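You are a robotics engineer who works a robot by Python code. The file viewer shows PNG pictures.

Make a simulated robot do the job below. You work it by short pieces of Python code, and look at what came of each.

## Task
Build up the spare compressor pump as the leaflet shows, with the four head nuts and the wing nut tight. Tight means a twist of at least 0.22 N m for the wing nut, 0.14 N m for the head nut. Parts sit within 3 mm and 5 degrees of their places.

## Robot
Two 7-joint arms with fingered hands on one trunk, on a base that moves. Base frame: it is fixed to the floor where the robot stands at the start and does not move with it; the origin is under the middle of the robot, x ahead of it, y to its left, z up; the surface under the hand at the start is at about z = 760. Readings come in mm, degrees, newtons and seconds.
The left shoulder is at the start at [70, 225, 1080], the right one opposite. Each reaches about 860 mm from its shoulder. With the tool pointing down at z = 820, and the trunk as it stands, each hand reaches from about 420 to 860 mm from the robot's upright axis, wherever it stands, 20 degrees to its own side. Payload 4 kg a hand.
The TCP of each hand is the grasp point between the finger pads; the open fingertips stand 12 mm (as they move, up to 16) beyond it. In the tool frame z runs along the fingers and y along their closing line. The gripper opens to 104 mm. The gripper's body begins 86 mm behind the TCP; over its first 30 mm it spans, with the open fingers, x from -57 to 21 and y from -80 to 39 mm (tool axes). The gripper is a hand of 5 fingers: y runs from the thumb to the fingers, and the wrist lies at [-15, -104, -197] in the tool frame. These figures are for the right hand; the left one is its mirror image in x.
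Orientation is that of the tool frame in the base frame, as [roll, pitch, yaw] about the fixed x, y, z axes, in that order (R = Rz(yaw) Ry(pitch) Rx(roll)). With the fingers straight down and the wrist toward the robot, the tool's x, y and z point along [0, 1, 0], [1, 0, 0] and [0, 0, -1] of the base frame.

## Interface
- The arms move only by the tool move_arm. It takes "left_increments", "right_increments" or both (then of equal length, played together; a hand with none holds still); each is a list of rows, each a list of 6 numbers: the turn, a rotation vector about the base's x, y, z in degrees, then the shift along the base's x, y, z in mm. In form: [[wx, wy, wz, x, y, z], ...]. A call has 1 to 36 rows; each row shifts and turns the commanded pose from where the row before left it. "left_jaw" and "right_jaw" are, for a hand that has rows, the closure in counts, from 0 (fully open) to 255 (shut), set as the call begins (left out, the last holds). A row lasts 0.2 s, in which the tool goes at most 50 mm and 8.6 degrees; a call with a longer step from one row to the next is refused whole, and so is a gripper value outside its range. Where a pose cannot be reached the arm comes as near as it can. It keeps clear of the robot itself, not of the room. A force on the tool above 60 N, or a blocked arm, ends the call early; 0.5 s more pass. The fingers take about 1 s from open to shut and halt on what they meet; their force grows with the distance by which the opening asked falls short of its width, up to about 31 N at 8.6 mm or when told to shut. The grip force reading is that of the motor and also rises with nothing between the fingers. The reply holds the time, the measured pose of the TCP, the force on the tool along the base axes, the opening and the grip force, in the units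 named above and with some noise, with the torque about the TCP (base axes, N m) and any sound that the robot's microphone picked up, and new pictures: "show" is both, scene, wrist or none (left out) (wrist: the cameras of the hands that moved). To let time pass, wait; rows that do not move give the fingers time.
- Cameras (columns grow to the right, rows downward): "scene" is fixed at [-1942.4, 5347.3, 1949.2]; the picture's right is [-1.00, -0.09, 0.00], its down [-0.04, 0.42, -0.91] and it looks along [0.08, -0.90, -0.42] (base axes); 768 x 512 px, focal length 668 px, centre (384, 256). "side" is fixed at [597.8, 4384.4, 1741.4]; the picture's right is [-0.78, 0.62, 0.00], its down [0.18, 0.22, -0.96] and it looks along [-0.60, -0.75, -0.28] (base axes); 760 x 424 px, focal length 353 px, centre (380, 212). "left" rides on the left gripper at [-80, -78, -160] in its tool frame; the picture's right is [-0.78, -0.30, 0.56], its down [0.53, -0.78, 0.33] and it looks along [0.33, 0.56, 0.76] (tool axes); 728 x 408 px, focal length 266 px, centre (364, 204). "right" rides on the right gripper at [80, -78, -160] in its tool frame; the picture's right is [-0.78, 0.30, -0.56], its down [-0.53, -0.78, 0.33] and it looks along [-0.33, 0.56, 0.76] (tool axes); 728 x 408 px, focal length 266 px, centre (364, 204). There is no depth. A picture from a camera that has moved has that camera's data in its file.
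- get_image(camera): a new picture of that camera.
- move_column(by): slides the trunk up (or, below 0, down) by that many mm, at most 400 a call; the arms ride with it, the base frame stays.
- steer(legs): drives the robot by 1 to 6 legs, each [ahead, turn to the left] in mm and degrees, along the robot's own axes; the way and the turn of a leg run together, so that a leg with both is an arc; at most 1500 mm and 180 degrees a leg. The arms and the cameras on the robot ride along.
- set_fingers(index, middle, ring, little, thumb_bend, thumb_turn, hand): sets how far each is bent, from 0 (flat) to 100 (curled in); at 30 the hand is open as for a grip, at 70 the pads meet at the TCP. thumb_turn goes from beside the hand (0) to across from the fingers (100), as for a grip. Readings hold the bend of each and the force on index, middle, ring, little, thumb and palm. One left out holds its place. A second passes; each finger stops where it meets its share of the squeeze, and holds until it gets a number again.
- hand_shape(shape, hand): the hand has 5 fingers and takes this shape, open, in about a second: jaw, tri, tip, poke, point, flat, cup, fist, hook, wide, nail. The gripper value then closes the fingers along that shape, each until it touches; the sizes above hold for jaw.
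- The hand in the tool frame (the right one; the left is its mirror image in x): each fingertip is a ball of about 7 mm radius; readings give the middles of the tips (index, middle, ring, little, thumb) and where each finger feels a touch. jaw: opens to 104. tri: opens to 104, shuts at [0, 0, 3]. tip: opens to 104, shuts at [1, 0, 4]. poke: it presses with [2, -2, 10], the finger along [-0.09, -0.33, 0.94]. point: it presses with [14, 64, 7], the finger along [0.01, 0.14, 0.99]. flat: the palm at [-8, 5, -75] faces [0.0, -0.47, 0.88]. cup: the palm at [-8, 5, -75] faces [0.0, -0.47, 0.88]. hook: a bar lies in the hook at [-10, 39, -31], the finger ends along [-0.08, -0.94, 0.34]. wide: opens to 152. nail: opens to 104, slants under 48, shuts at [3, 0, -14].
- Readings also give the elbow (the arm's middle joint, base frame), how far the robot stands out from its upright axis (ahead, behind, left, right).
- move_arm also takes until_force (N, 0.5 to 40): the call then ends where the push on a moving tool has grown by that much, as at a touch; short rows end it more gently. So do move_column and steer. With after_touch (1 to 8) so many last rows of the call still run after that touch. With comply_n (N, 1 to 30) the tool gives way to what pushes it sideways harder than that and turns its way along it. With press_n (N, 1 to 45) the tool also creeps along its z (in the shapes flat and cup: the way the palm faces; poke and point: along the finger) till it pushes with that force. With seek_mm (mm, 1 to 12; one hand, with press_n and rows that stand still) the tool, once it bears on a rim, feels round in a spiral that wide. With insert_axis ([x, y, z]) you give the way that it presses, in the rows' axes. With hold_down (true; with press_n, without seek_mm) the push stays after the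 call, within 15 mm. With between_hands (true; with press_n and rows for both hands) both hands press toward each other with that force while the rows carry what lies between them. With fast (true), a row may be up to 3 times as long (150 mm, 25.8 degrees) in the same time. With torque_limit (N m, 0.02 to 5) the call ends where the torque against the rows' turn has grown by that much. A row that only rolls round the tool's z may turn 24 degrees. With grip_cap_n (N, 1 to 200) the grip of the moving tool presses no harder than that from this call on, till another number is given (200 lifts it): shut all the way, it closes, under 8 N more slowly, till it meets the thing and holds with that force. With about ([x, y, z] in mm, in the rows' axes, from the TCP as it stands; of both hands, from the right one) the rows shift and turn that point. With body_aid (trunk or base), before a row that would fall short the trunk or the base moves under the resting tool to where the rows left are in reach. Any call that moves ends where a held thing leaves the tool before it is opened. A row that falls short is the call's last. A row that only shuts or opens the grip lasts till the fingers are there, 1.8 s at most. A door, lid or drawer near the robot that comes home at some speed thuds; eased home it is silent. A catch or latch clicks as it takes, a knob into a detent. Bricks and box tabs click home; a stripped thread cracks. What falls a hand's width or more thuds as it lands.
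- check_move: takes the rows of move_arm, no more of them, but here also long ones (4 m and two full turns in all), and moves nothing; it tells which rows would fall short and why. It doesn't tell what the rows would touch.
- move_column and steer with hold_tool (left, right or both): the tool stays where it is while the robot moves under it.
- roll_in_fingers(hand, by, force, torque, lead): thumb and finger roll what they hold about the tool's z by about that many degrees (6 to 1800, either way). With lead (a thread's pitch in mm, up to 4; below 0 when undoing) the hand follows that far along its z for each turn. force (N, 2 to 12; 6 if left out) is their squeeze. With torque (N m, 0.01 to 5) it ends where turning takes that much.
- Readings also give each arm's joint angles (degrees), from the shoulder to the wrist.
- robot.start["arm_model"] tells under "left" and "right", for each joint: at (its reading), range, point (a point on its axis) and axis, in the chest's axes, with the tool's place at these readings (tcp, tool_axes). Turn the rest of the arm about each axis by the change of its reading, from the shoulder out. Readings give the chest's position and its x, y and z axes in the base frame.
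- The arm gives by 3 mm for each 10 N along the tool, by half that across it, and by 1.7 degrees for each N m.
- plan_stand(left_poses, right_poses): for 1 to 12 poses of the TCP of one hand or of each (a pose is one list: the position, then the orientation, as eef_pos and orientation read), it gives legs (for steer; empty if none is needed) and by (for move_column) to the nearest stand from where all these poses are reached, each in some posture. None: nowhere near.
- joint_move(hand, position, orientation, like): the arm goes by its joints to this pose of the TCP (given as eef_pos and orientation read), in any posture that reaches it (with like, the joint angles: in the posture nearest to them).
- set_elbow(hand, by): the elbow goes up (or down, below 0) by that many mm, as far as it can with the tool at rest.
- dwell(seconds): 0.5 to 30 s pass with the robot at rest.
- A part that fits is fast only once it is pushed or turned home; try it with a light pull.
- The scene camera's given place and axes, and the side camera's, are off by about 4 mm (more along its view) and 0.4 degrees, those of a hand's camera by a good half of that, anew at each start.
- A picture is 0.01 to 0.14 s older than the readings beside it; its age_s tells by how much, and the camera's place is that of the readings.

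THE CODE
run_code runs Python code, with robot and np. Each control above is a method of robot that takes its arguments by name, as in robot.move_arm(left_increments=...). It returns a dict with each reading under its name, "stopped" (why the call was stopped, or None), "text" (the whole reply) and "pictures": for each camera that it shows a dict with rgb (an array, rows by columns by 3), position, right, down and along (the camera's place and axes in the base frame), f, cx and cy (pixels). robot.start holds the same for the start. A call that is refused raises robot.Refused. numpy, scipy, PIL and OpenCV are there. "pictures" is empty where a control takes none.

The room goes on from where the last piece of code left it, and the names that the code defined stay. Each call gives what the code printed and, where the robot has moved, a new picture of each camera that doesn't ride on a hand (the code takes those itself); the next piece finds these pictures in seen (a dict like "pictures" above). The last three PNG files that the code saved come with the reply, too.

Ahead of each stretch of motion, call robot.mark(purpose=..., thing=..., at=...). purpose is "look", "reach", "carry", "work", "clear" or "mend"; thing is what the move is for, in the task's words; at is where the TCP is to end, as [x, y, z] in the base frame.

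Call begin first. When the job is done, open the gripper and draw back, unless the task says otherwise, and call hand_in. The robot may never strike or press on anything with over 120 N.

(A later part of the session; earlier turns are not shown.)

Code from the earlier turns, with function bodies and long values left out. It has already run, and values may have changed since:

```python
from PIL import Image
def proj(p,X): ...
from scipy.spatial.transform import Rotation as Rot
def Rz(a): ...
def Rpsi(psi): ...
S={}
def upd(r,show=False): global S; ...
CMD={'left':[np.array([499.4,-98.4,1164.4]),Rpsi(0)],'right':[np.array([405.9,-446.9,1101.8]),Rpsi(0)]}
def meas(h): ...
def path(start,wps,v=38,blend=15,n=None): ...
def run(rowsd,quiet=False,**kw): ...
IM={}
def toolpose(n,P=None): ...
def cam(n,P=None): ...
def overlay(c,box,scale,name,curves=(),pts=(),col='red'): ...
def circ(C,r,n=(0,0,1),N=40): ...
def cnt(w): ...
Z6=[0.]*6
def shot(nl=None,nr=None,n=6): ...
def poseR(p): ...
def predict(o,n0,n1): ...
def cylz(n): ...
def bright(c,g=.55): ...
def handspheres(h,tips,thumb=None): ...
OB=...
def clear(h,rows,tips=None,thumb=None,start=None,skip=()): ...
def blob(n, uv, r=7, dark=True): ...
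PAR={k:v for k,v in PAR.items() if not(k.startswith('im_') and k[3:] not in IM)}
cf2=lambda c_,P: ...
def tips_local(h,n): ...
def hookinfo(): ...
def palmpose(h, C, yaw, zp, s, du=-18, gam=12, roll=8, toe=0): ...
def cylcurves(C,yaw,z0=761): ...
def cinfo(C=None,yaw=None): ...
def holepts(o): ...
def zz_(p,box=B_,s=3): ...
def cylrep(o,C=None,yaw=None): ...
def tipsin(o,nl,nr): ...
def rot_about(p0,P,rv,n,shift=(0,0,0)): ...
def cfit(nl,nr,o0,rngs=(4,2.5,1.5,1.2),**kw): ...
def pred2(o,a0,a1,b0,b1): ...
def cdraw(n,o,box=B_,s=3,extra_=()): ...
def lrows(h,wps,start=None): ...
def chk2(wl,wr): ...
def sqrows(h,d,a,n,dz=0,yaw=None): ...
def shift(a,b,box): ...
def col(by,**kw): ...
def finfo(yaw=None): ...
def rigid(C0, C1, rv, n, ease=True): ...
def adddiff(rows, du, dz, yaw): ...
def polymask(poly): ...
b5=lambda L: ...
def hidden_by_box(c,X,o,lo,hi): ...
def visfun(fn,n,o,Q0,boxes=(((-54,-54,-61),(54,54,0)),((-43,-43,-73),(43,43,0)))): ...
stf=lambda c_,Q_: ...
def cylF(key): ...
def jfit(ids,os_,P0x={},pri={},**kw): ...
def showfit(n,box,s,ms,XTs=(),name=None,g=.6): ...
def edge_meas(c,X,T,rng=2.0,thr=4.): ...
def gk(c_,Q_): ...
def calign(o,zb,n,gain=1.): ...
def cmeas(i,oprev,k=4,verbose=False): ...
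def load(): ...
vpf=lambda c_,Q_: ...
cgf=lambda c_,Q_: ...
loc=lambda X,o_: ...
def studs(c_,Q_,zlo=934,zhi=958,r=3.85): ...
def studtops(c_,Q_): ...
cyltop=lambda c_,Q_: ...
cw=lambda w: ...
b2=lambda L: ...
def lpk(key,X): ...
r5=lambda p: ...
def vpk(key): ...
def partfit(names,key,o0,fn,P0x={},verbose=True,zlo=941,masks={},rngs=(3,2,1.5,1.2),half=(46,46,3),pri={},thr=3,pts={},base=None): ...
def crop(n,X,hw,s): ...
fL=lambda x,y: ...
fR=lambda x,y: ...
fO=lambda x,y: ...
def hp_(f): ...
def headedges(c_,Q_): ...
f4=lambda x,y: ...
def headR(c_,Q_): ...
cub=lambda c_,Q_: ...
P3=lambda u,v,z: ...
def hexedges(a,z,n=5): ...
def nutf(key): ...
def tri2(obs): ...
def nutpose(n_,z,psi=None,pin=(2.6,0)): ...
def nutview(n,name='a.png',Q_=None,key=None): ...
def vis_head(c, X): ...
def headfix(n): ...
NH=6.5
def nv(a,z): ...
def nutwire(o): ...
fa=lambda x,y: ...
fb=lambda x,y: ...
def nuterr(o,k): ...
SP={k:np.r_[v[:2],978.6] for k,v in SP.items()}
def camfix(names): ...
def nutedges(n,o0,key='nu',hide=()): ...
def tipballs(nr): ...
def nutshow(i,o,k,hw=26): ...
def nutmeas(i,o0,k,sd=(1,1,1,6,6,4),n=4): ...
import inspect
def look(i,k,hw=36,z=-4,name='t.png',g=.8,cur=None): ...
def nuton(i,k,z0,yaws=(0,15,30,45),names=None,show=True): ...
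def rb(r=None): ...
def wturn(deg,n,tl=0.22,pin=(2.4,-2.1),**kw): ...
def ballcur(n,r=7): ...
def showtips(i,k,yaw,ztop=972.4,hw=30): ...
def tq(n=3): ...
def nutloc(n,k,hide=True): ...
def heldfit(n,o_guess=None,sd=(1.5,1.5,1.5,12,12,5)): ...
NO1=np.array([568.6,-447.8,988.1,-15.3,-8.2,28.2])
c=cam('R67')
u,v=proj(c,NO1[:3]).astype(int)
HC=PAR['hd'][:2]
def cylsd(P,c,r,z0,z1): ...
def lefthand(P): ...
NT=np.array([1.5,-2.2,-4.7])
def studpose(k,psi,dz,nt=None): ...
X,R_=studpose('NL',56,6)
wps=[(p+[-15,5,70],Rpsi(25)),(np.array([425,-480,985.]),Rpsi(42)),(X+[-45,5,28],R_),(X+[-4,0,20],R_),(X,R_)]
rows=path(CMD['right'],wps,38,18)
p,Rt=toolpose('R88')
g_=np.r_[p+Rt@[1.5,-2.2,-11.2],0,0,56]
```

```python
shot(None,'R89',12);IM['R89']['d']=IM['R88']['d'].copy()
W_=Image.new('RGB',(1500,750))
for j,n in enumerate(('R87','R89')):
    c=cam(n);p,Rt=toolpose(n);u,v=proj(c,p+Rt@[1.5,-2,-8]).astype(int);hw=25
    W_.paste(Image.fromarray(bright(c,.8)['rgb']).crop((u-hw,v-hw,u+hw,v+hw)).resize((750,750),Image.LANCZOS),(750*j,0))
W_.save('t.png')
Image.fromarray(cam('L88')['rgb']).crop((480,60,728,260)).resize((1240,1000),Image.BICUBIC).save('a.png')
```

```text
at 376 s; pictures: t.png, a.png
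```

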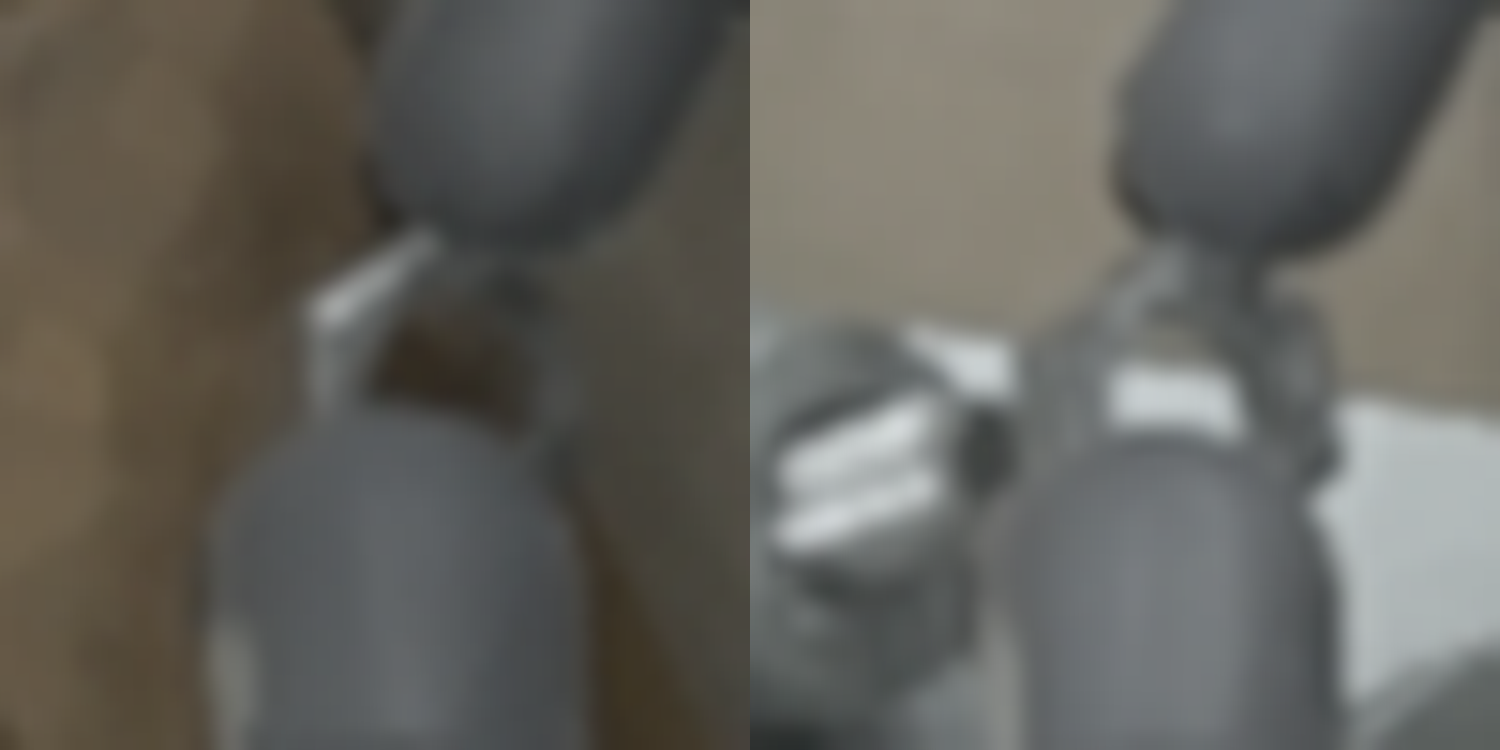

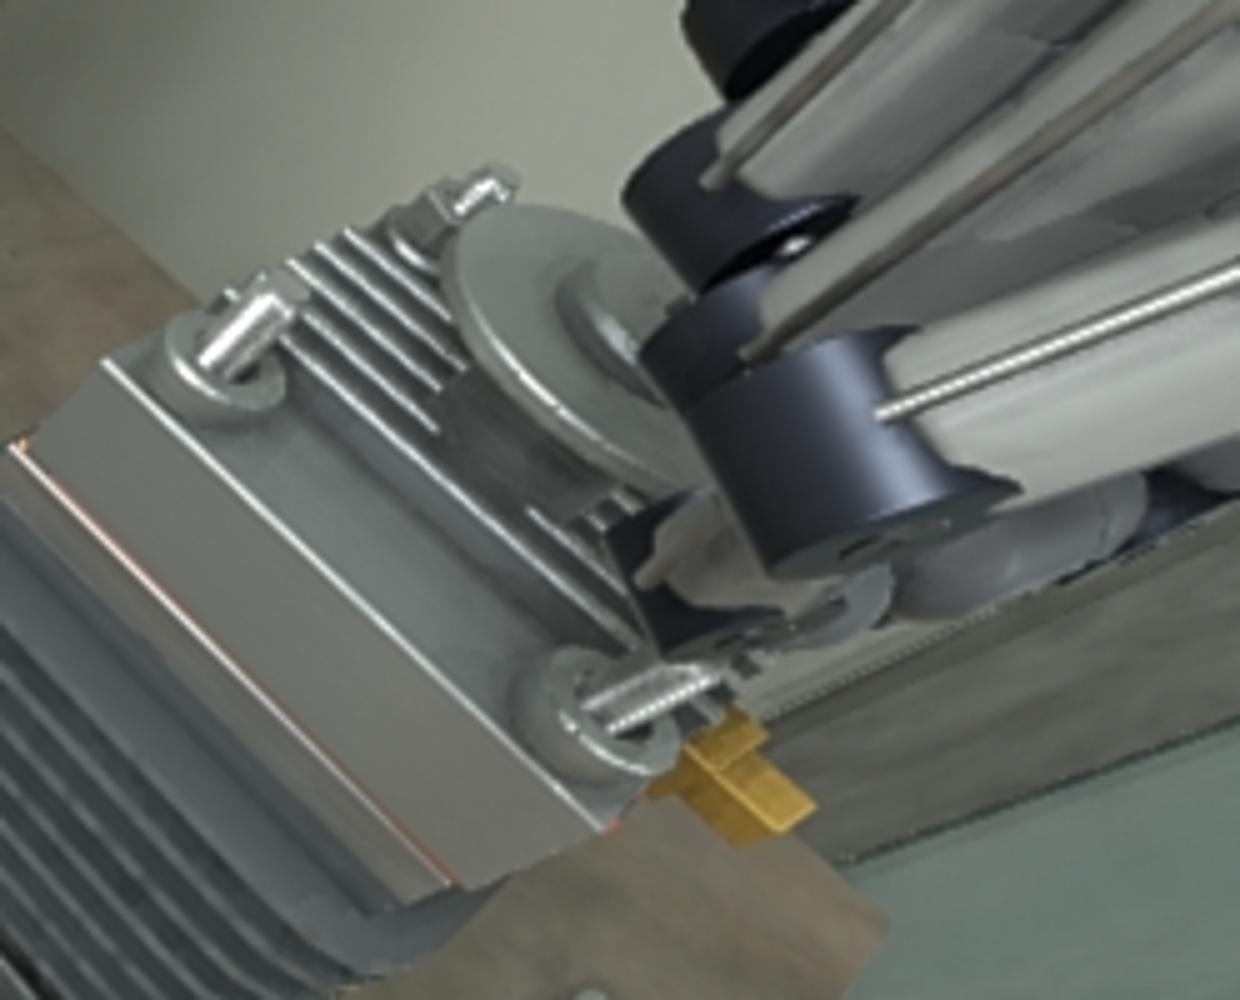

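```python
def heldpose(n,cx,cy,al,cz=-8.2,yaw=0):
    # centre of nut in tool frame, droop al about tool y (top leans toward +x)
    p,Rt=toolpose(n);a=np.radians(al);up=np.array([np.sin(a),0,-np.cos(a)]);fx=np.array([0,1.,0]);fy=np.cross(up,fx)
    Rn=Rt@np.c_[fx,fy,up]@Rz(yaw);top=p+Rt@(np.array([cx,cy,cz])+up*NH/2)
    yw=np.degrees(np.arctan2(Rn[1,0],Rn[0,0]));tl=Rot.from_matrix(Rn@Rz(-yw)).as_rotvec(degrees=True)
    return np.r_[top,tl[:2],yw]
def wire2(o): return nutwire(o)+[(circ(o[:3]-poseR(o)[:,2]*NH,4,poseR(o)[:,2]),'yellow')]
def panel(n,L,hw=22,name='t.png',g=.8,ctr=None):
    s=500//(2*hw);W_=Image.new('RGB',(1500,500*((len(L)+2)//3)))
    c=cam(n);p,Rt=toolpose(n);u,v=proj(c,p+Rt@[1.5,-2,-8] if ctr is None else ctr).astype(int)
    for j,cur in enumerate(L):
        overlay(bright(c,g),(u-hw,v-hw,u+hw,v+hw),s,name,cur);W_.paste(Image.open(name),(500*(j%3),500*(j//3)))
    W_.save(name)
panel('R89',[wire2(heldpose('R89',cx,-2.2,al)) for cx in(0,1) for al in(15,25,35)])
p,Rt=toolpose('R67');up=poseR(NO1)[:,2];print((NO1[:3]-up*NH/2-p)@Rt)
```

```text
[ 1.3 -2.3 -7.6]
at 376 s; pictures: t.png
```

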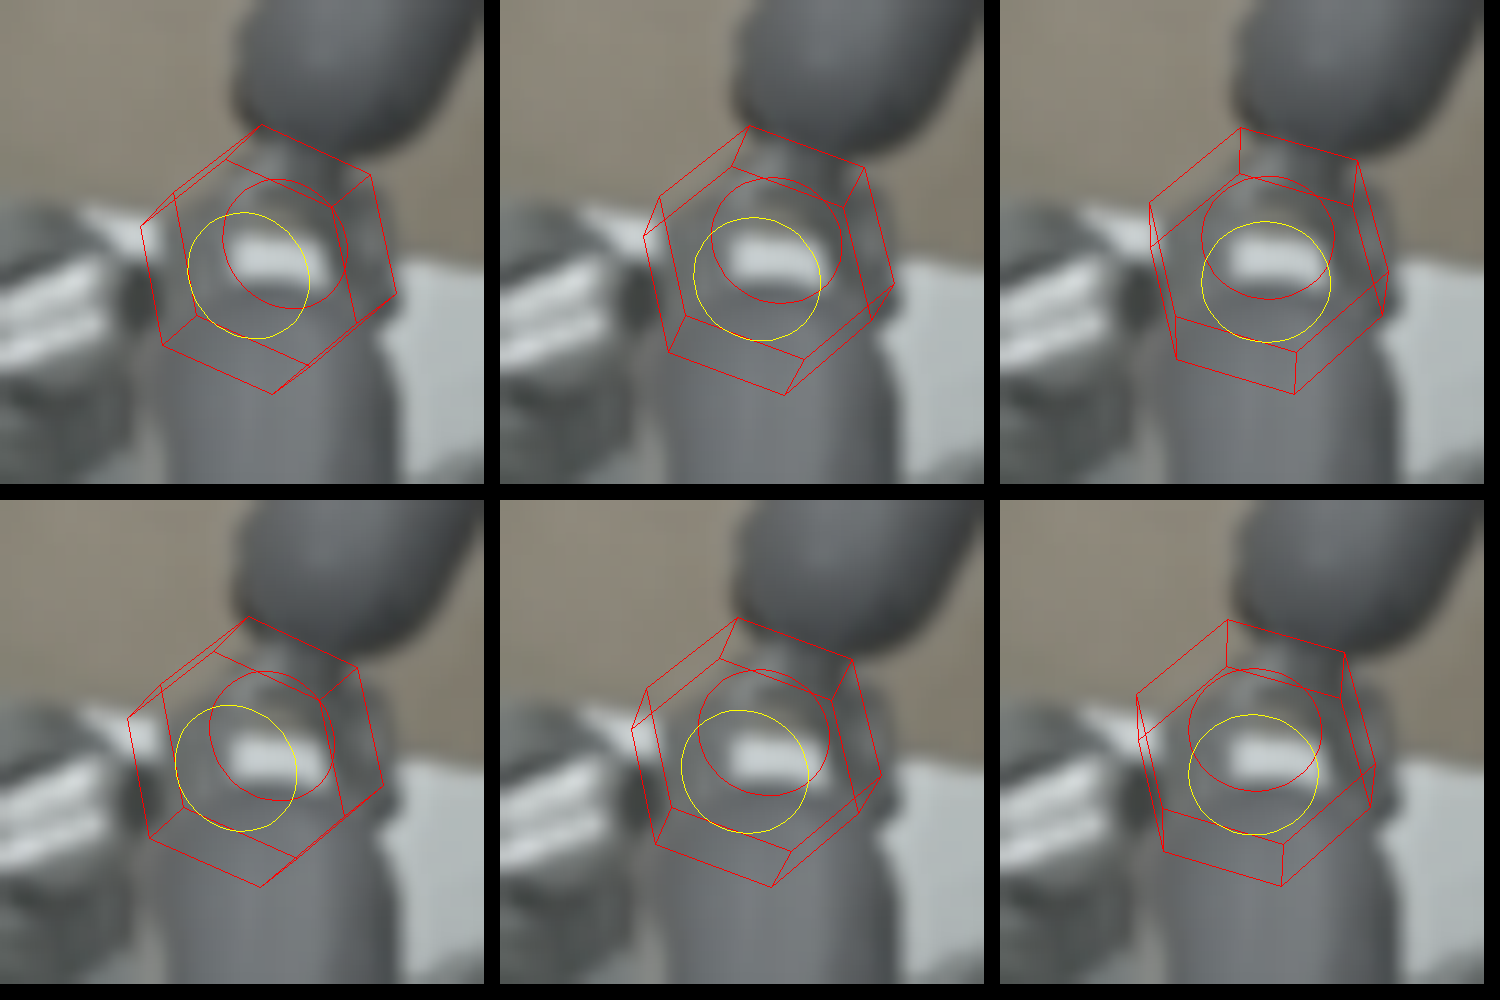

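```python
def studin(n,k):
    p,Rt=toolpose(n);s=(SP[k]-p)@Rt;print(n,'stud top in tool',np.round(s,2),'cam corr',np.round(IM[n]['d'],2));return s
camfix(['R89']);s=studin('R88','NL');s=studin('R89','NL')
c=cam('R89');u,v=proj(c,SP['NL']+[0,0,-5]).astype(int)
X_,T_=headfix('R89')(c,PAR) if False else (None,None)
o=heldpose('R89',-0.9,-2.4,20)
cur=wire2(o)+[(circ(SP['NL'],3.1,np.array([0,0,1.])),'cyan'),(circ(np.r_[SP['NL'][:2],965.9],9,np.array([0,0,1.])),'cyan'),(circ(np.r_[SP['NL'][:2],965.9],4,np.array([0,0,1.])),'cyan')]
overlay(bright(c,.8),(u-30,v-30,u+40,v+30),14,'t.png',cur)
Image.fromarray(c['rgb']).resize((1456,816),Image.BICUBIC).save('a.png')
```

```text
R88 stud top in tool [ 2.3 -4.3  1.3] cam corr [ 0.6 -1.1 -0.4 -0.3  0.  -0.2]
R89 stud top in tool [ 2.3 -4.4  1.7] cam corr [ 0.7 -1.1 -0.  -0.3  0.8 -0.1]
at 376 s; pictures: t.png, a.png
```

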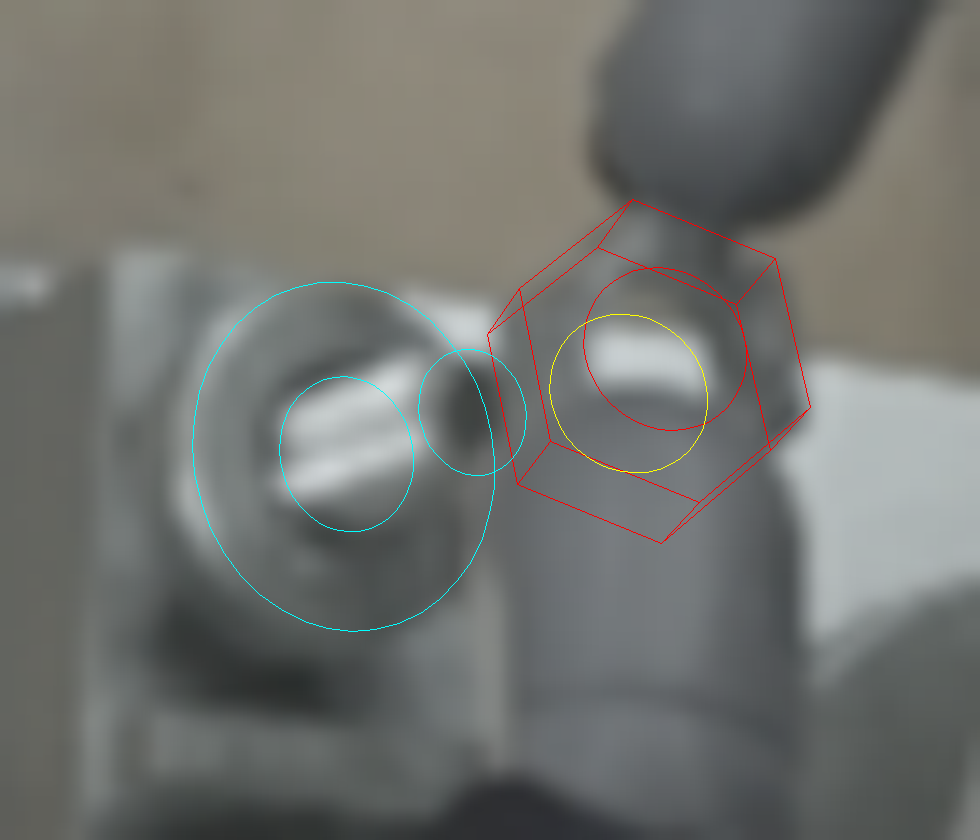

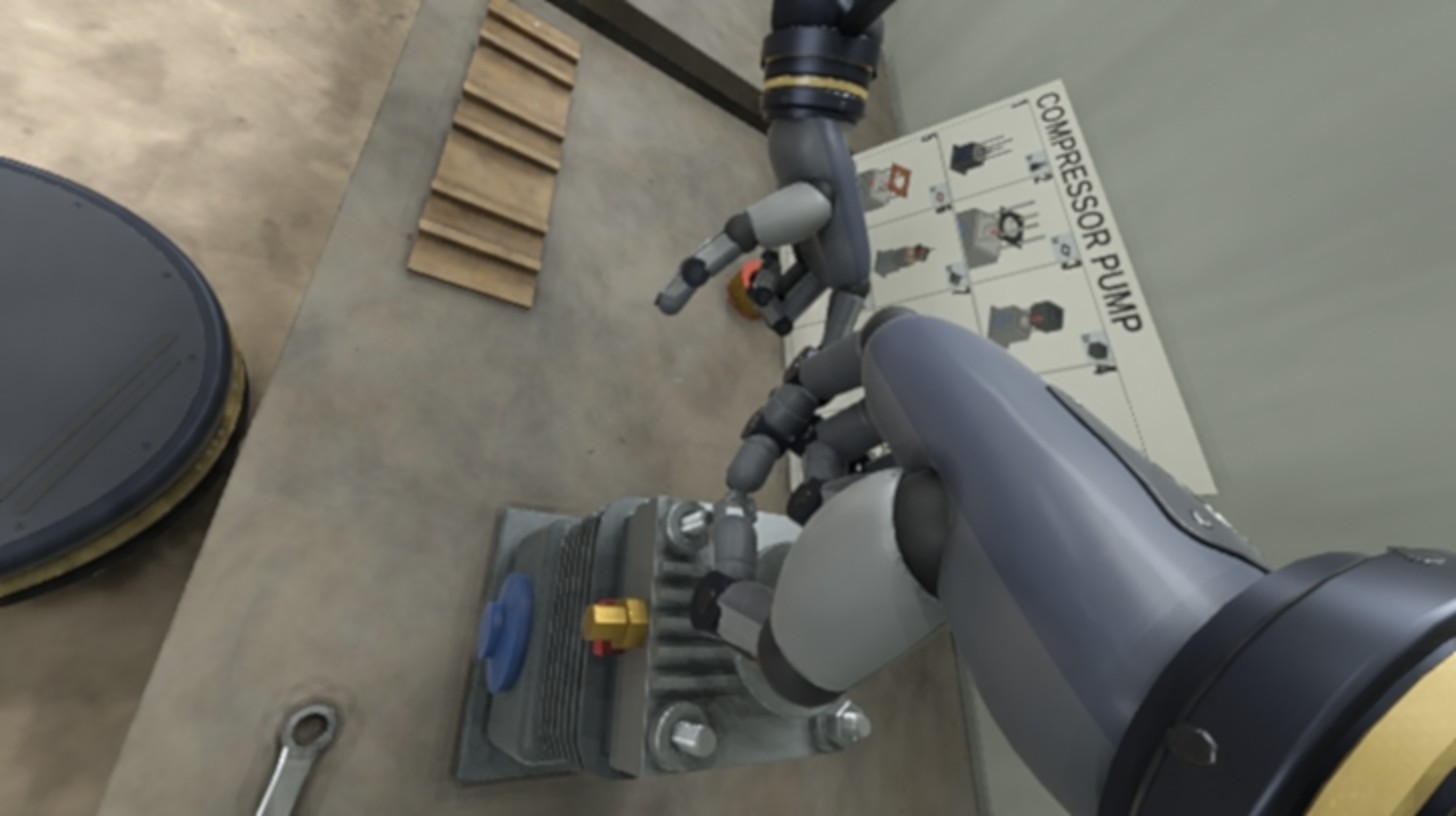

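```python
def trim(s,want,gain=.9,dz=None):
    d=np.array(s)-np.array(want,float);d[:2]*=gain;b=CMD['right'][1]@d
    run({'right':[list(map(float,np.r_[0,0,0,b]))]},quiet=True);rb()
trim([2.3,-4.35,1.5],[-1.6,-2.4,-2.0])
shot('L90','R90',8);camfix(['L90','R90']);s=studin('R90','NL')
def showheld(n,k,o,hw=30):
    c=cam(n);u,v=proj(c,SP[k]+[0,0,0]).astype(int)
    cur=wire2(o)+[(circ(SP[k],3.1,np.array([0,0,1.])),'cyan'),(circ(np.r_[SP[k][:2],965.9],9,np.array([0,0,1.])),'cyan'),(circ(np.r_[SP[k][:2],965.9],4,np.array([0,0,1.])),'cyan')]
    W_=Image.new('RGB',(1440,720))
    for j,cu in enumerate((cur,[])):
        overlay(bright(c,.8),(u-hw,v-hw,u+hw,v+hw),720//(2*hw),'t.png',cu);W_.paste(Image.open('t.png'),(720*j,0))
    W_.save('t.png')
showheld('R90','NL',heldpose('R90',-0.9,-2.4,20))
```

```text
>> right_touch: [[-0.6, 5.1, -8.6], -, -, -, [-0.7, -7.7, -8.1]] | right joints allow a turn about the tool's z of: [200.0, -50.0]
t 376.8 pos [519.7, -368.7, 976.9] yaw [179.8, -0.3, 146.2] F [0.1, -0.1, 0.5] T [0.05, -0.02, -0.01] w 8.2 gf 5.0 [4.7, 0.0, 0.0, 0.1, 5.0, 0.0] 
   tips [4.4, 9.7, -13.7] [2.2, -14.0, -15.5] touch [[-0.6, 5.1, -8.6], None, None, None, [-0.7, -7.7, -8.1]] None
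R90 stud top in tool [-0.6 -3.1 -0.9] cam corr [ 1.6 -0.1  1.2 -0.2 -0.  -0.4]
at 377 s; pictures: scene, side, t.png
```

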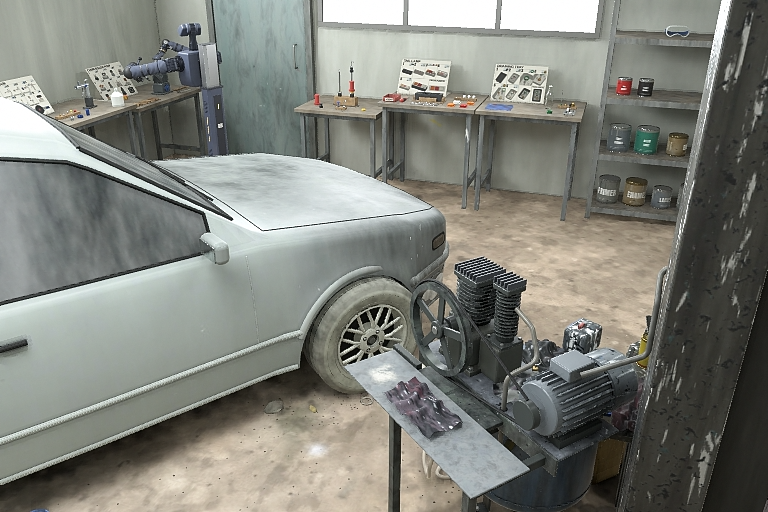

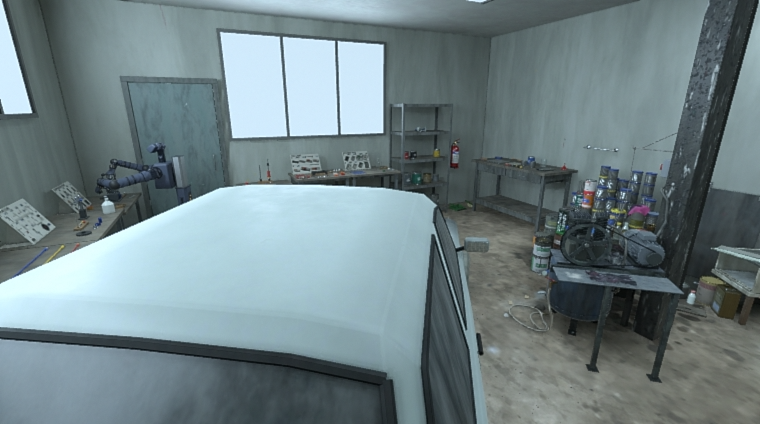

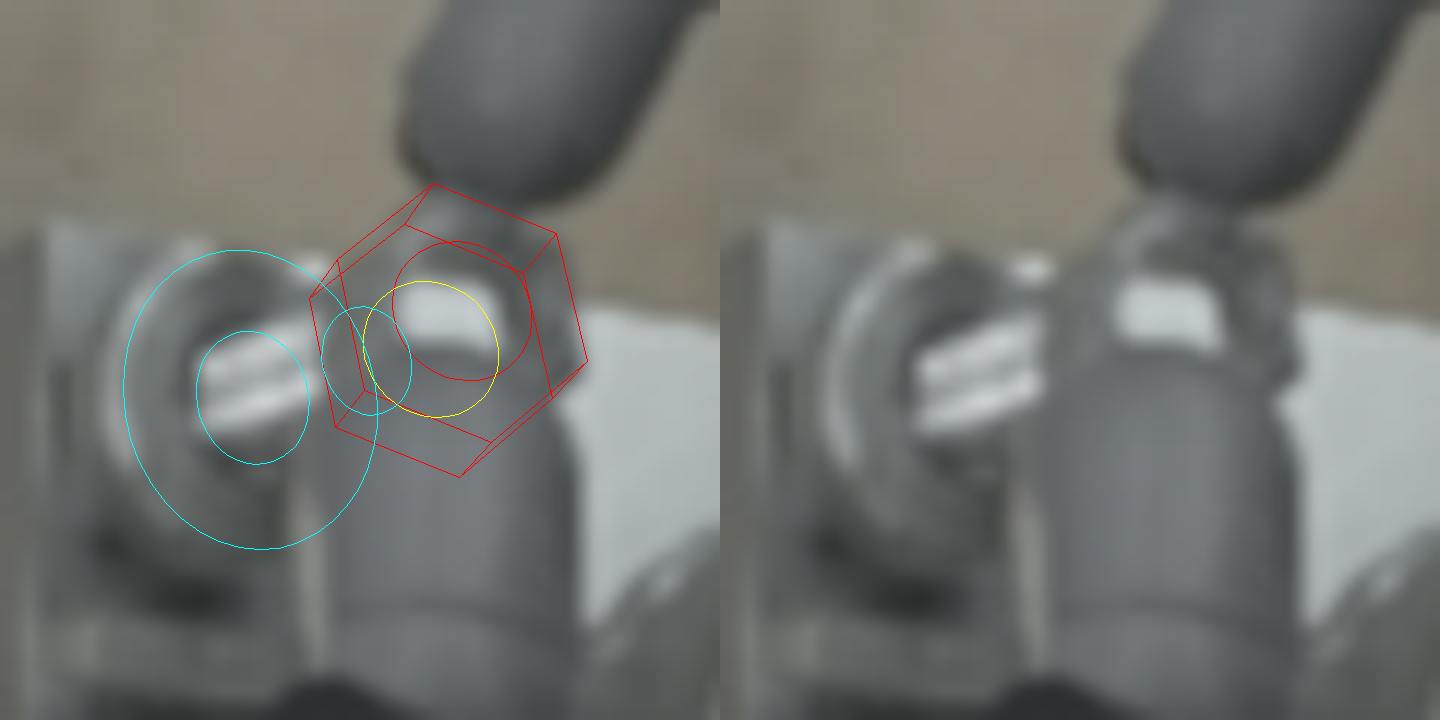

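```python
trim([-0.35,-3.35,-1.4],[-1.6,-2.4,-2.6],gain=.8)
run({'right':[Z6]*6},press_n=2.5,quiet=True);rb()
shot('L91','R91',8);camfix(['L91','R91']);s=studin('R91','NL')
showheld('R91','NL',heldpose('R91',-0.9,-2.4,15))
```

```text
>> right_touch: [[-0.9, 5.5, -7.3], -, -, -, [-0.8, -8.2, -7.5]] | right joints allow a turn about the tool's z of: [200.0, -50.0]
t 377.3 pos [519.0, -367.5, 975.1] yaw [179.8, -0.3, 146.2] F [-0.3, -0.3, 0.4] T [-0.01, -0.01, -0.02] w 8.2 gf 4.6 [4.7, 0.0, 0.0, 0.0, 4.9, 0.0] 
   tips [4.4, 9.7, -13.7] [2.2, -14.0, -15.5] touch [[-0.9, 5.5, -7.3], None, None, None, [-0.8, -8.2, -7.5]] None
STOPPED: stopped in row 6 (right hand): the held thing left the tool; the commanded pose is now the measured one
  >> left_mean force: [-0.03, -0.08, 0.01] | right_mean force: [0.18, 0.24, 0.19] | right joints allow a turn about the tool's z of: [200.0, -50.0] | stopped in row 6 (right hand): the held thing left the tool; the commanded pose is now the measured one
t 379.1 pos [519.3, -368.4, 971.2] yaw [179.8, -0.3, 146.2] F [-0.9, -0.4, 0.2] T [0.02, -0.03, 0.03] w 0.0 gf 3.1 [0.0, 0.0, 0.0, 0.0, 0.0, 0.0] 
   tips [4.0, 4.3, -13.3] [3.3, -6.7, -14.5] touch None None
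R91 stud top in tool [-3.2 -1.2 -8.6] cam corr [-0.3  0.3 -0.8 -0.5  0.1 -0. ]
at 379 s; pictures: scene, side, t.png
```

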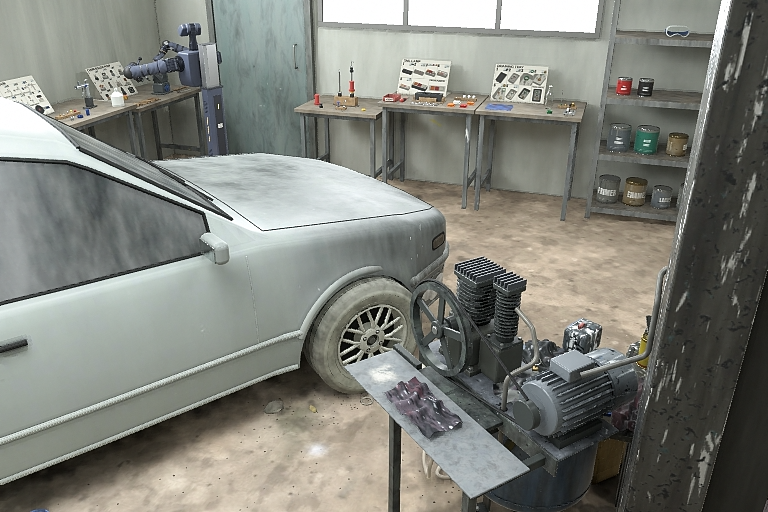

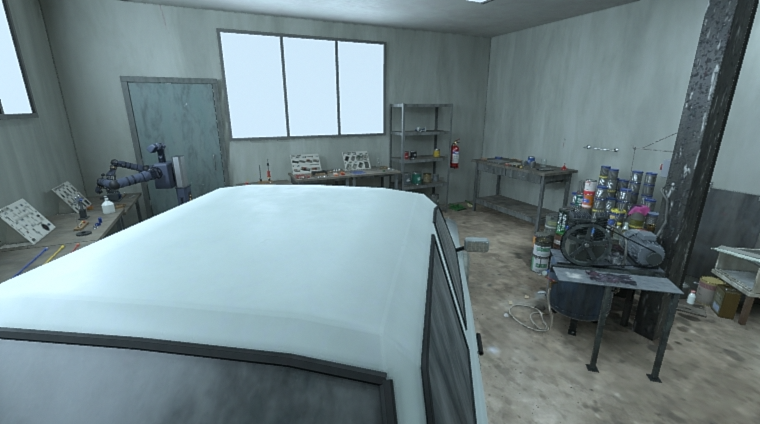

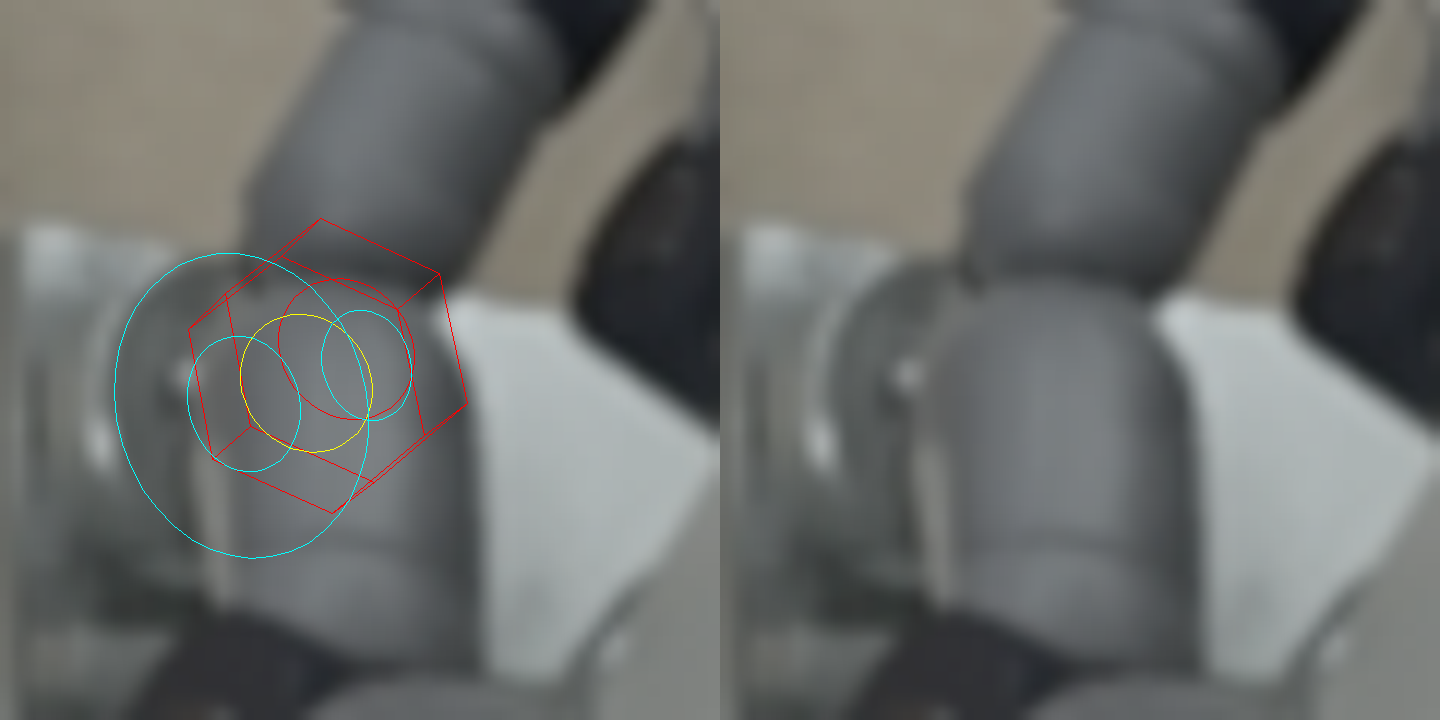

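```python
print([l for l in S['text'].split('\n') if not l.startswith(('left_','right_'))])
Image.fromarray(bright(cam('L91'),.8)['rgb']).resize((1456,816),Image.BICUBIC).save('a.png')
Image.fromarray(bright(cam('R91'),.8)['rgb']).resize((1456,816),Image.BICUBIC).save('b.png')
Image.fromarray(cam('L91')['rgb']).crop((480,60,728,260)).resize((1240,1000),Image.BICUBIC).save('t.png')
```

```text
['time: 379.1', "right joints allow a turn about the tool's z of: [200.0, -50.0]", 'trunk travel left (down, up): [-589.0, 351.0]', 'robot x, y, heading: [26.8, -2.4, -30.0]', 'stands out: [711.0, 270.0, 505.0, 425.0]', 'chest position: [28.6, -7.9, 1093.4]', 'chest axes: [[0.8665, -0.4992, -0.0002], [0.4992, 0.8665, 0.0001], [0.0001, -0.0001, 1.0]]', 'stopped in row 6 (right hand): the held thing left the tool; the commanded pose is now the measured one']
at 379 s; pictures: a.png, b.png, t.png
```

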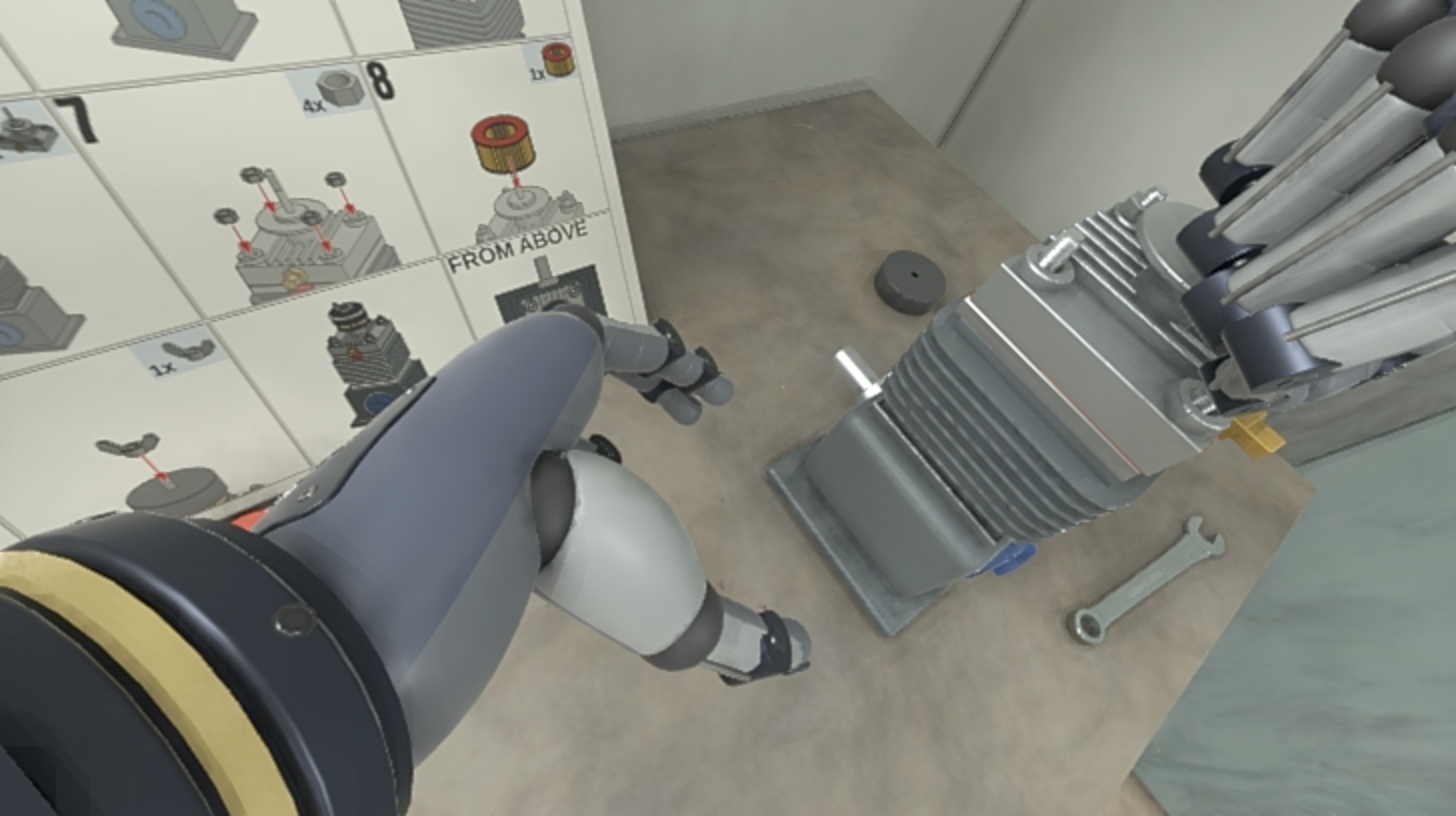

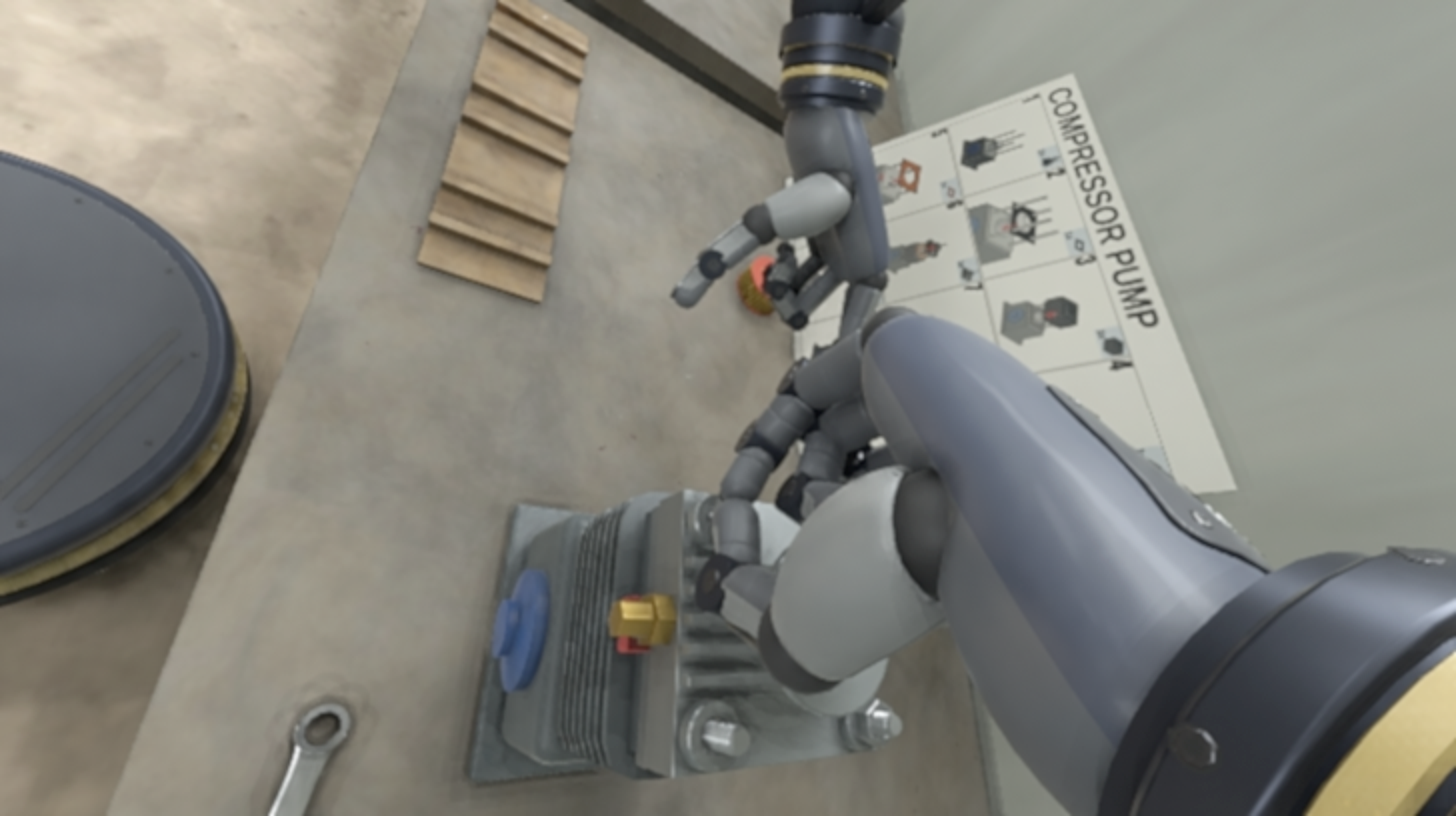

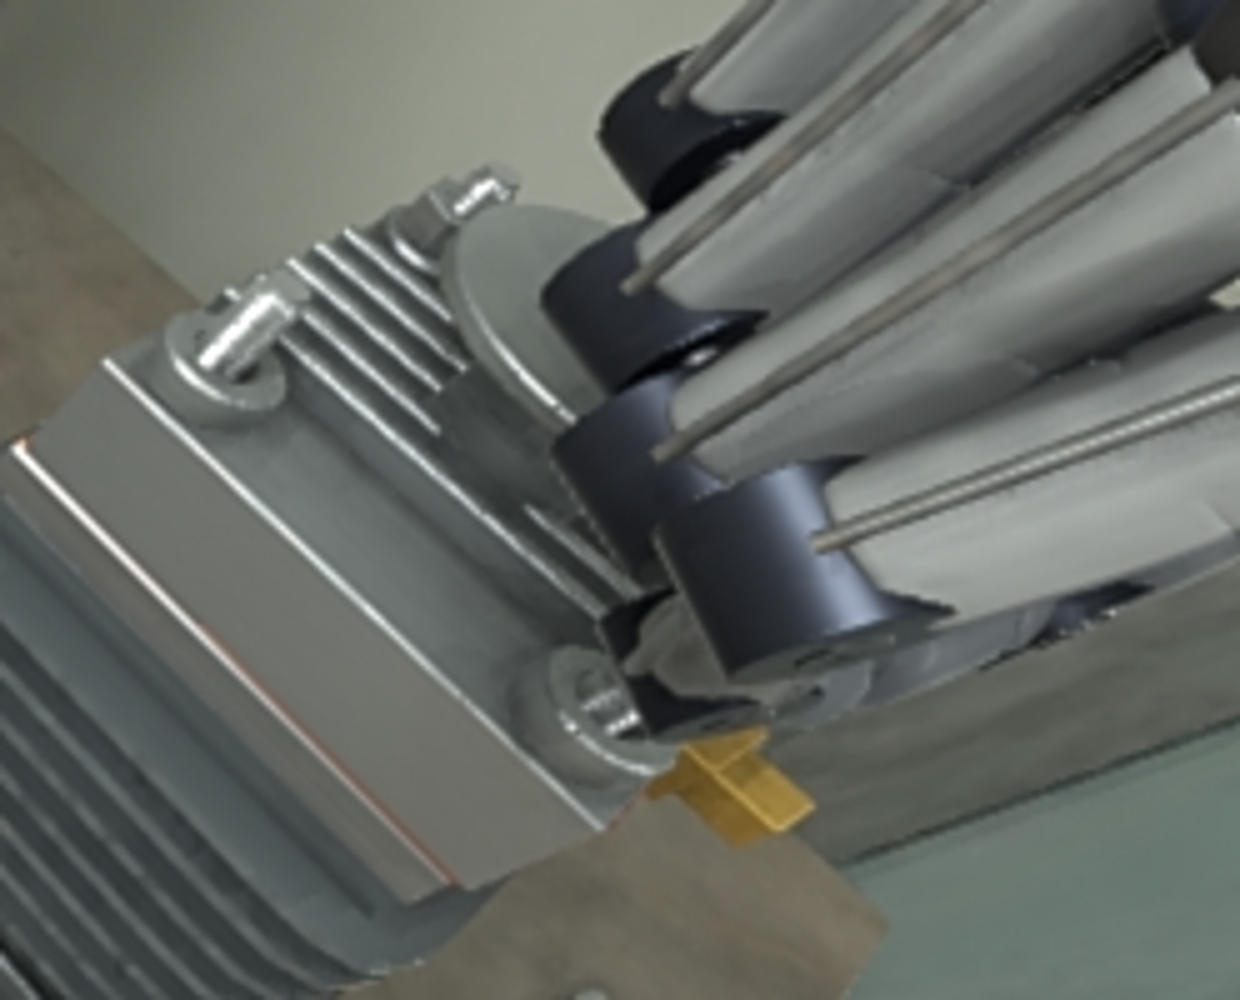

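```python
robot.mark(purpose='mend',thing='head nut 2',at=[522,-370,967])
run({'right':[Z6]},right_jaw=cnt(20),quiet=True);rb()
shot('L92','R92',8);camfix(['L92','R92']);s=studin('R92','NL');look(92,'NL')
```

```text
>> left_mean force: [0.02, 0.1, -0.33] | right_mean force: [-0.09, -0.13, 0.04] | right joints allow a turn about the tool's z of: [200.0, -50.0]
t 380.1 pos [519.4, -368.4, 971.2] yaw [179.8, -0.3, 146.2] F [0.0, -0.5, -0.6] T [-0.02, 0.06, 0.01] w 19.5 gf 0.0 [0.0, 0.0, 0.0, 0.0, 0.0, 0.0] 
   tips [2.1, 18.2, -12.5] [2.2, -18.0, -14.9] touch None None
R92 stud top in tool [-3.2 -1.  -8.5] cam corr [-0.5  0.2 -0.7 -0.6  0.1 -0.2]
at 380 s; pictures: scene, side, t.png
```

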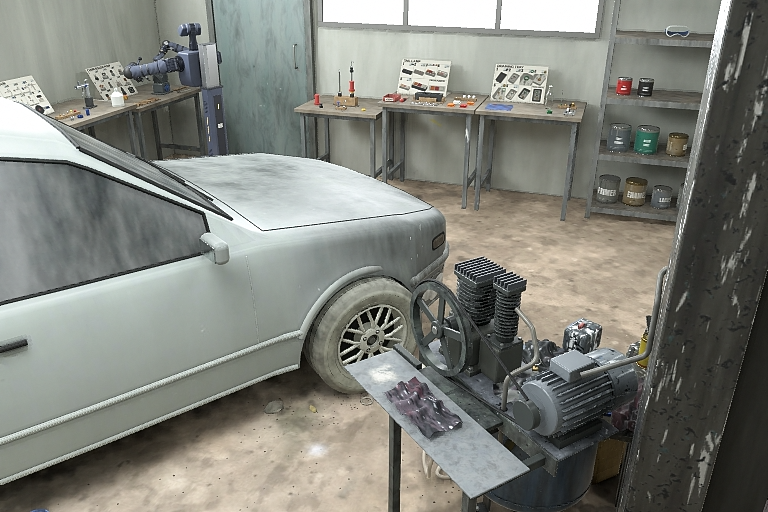

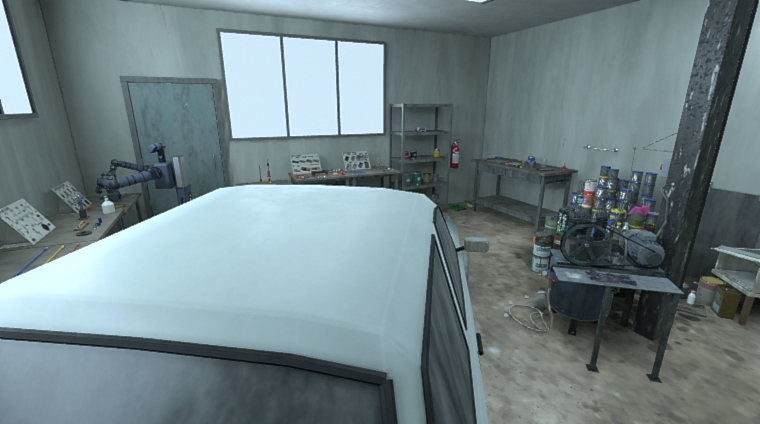

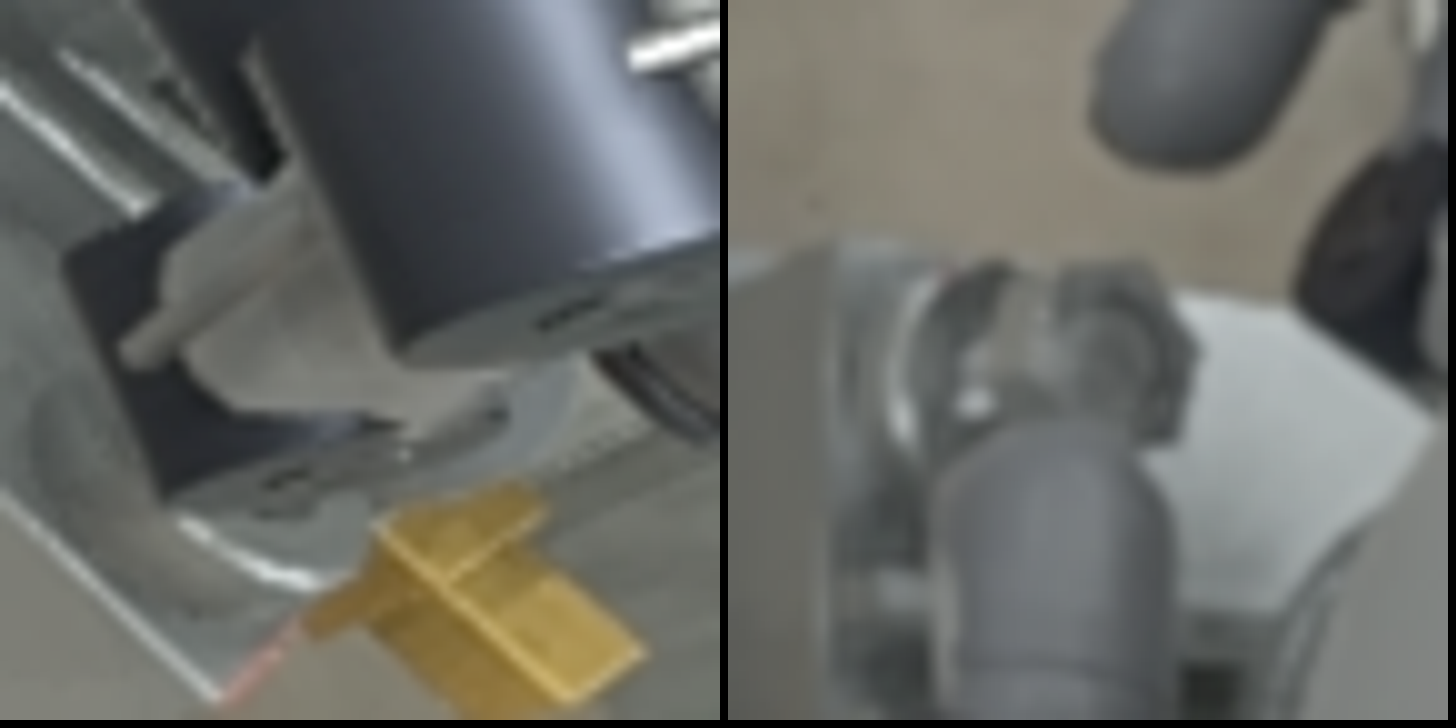

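```python
res=nuton(92,'NL',978.6,names=['R92'],yaws=(20,40,60))
robot.mark(purpose='work',thing='head nut 2',at=[523,-370,961])
trim([-3.2,-1.0,-8.5],[1.3,-1.3,-12.0],gain=.9)
def roll(**kw):
    r=upd(robot.roll_in_fingers(hand='right',**kw));rb();CMD['right']=meas('right')
    print([l for l in r['text'].split('\n') if l.startswith(('fingers rolled','strokes','stopped','sound'))]);return r
r=roll(by=900,lead=1.6,force=6)
shot('L93','R93',8);camfix(['L93','R93']);s=studin('R93','NL');res=nuton(93,'NL',974.5,names=['R93'],yaws=(20,40,60));look(93,'NL')
```

```text
[ 520.6 -370.6  977.6    0.1    0.1   27.6]
[ 520.6 -370.6  977.5    0.     0.    27.6]
[ 520.6 -370.5  977.7    0.2    0.1   31.4]
  >> right joints allow a turn about the tool's z of: [200.0, -50.0]
t 380.6 pos [521.5, -368.9, 965.8] yaw [179.8, -0.3, 146.2] F [-0.3, -0.1, 0.1] T [-0.01, -0.03, -0.01] w 19.5 gf 0.0 [0.0, 0.0, 0.0, 0.0, 0.1, 0.0] 
   tips [2.1, 18.2, -12.5] [2.2, -18.0, -14.9] touch None None
t 430.5 pos [522.4, -371.1, 965.6] yaw [179.8, -0.3, 146.2] F [-0.4, -0.4, 0.3] T [-0.01, -0.05, 0.02] w 15.5 gf 0.1 [0.1, 0.0, 0.1, 0.1, 0.0, 0.1] 
   tips [7.3, 16.3, -13.3] [-0.5, -16.1, -14.7] touch None None
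['fingers rolled: 899.0', 'strokes: 24']
R93 stud top in tool [  0.8  -1.3 -15.1] cam corr [-0.3 -0.  -1.6 -0.9  0.1 -0.1]
[ 520.6 -370.5  972.9   -0.1    0.    32.3]
[ 520.5 -370.4  972.9   -0.1    0.    35. ]
[ 520.5 -370.3  972.9    0.1    0.    41.9]
at 430 s; pictures: scene, side, t.png
```

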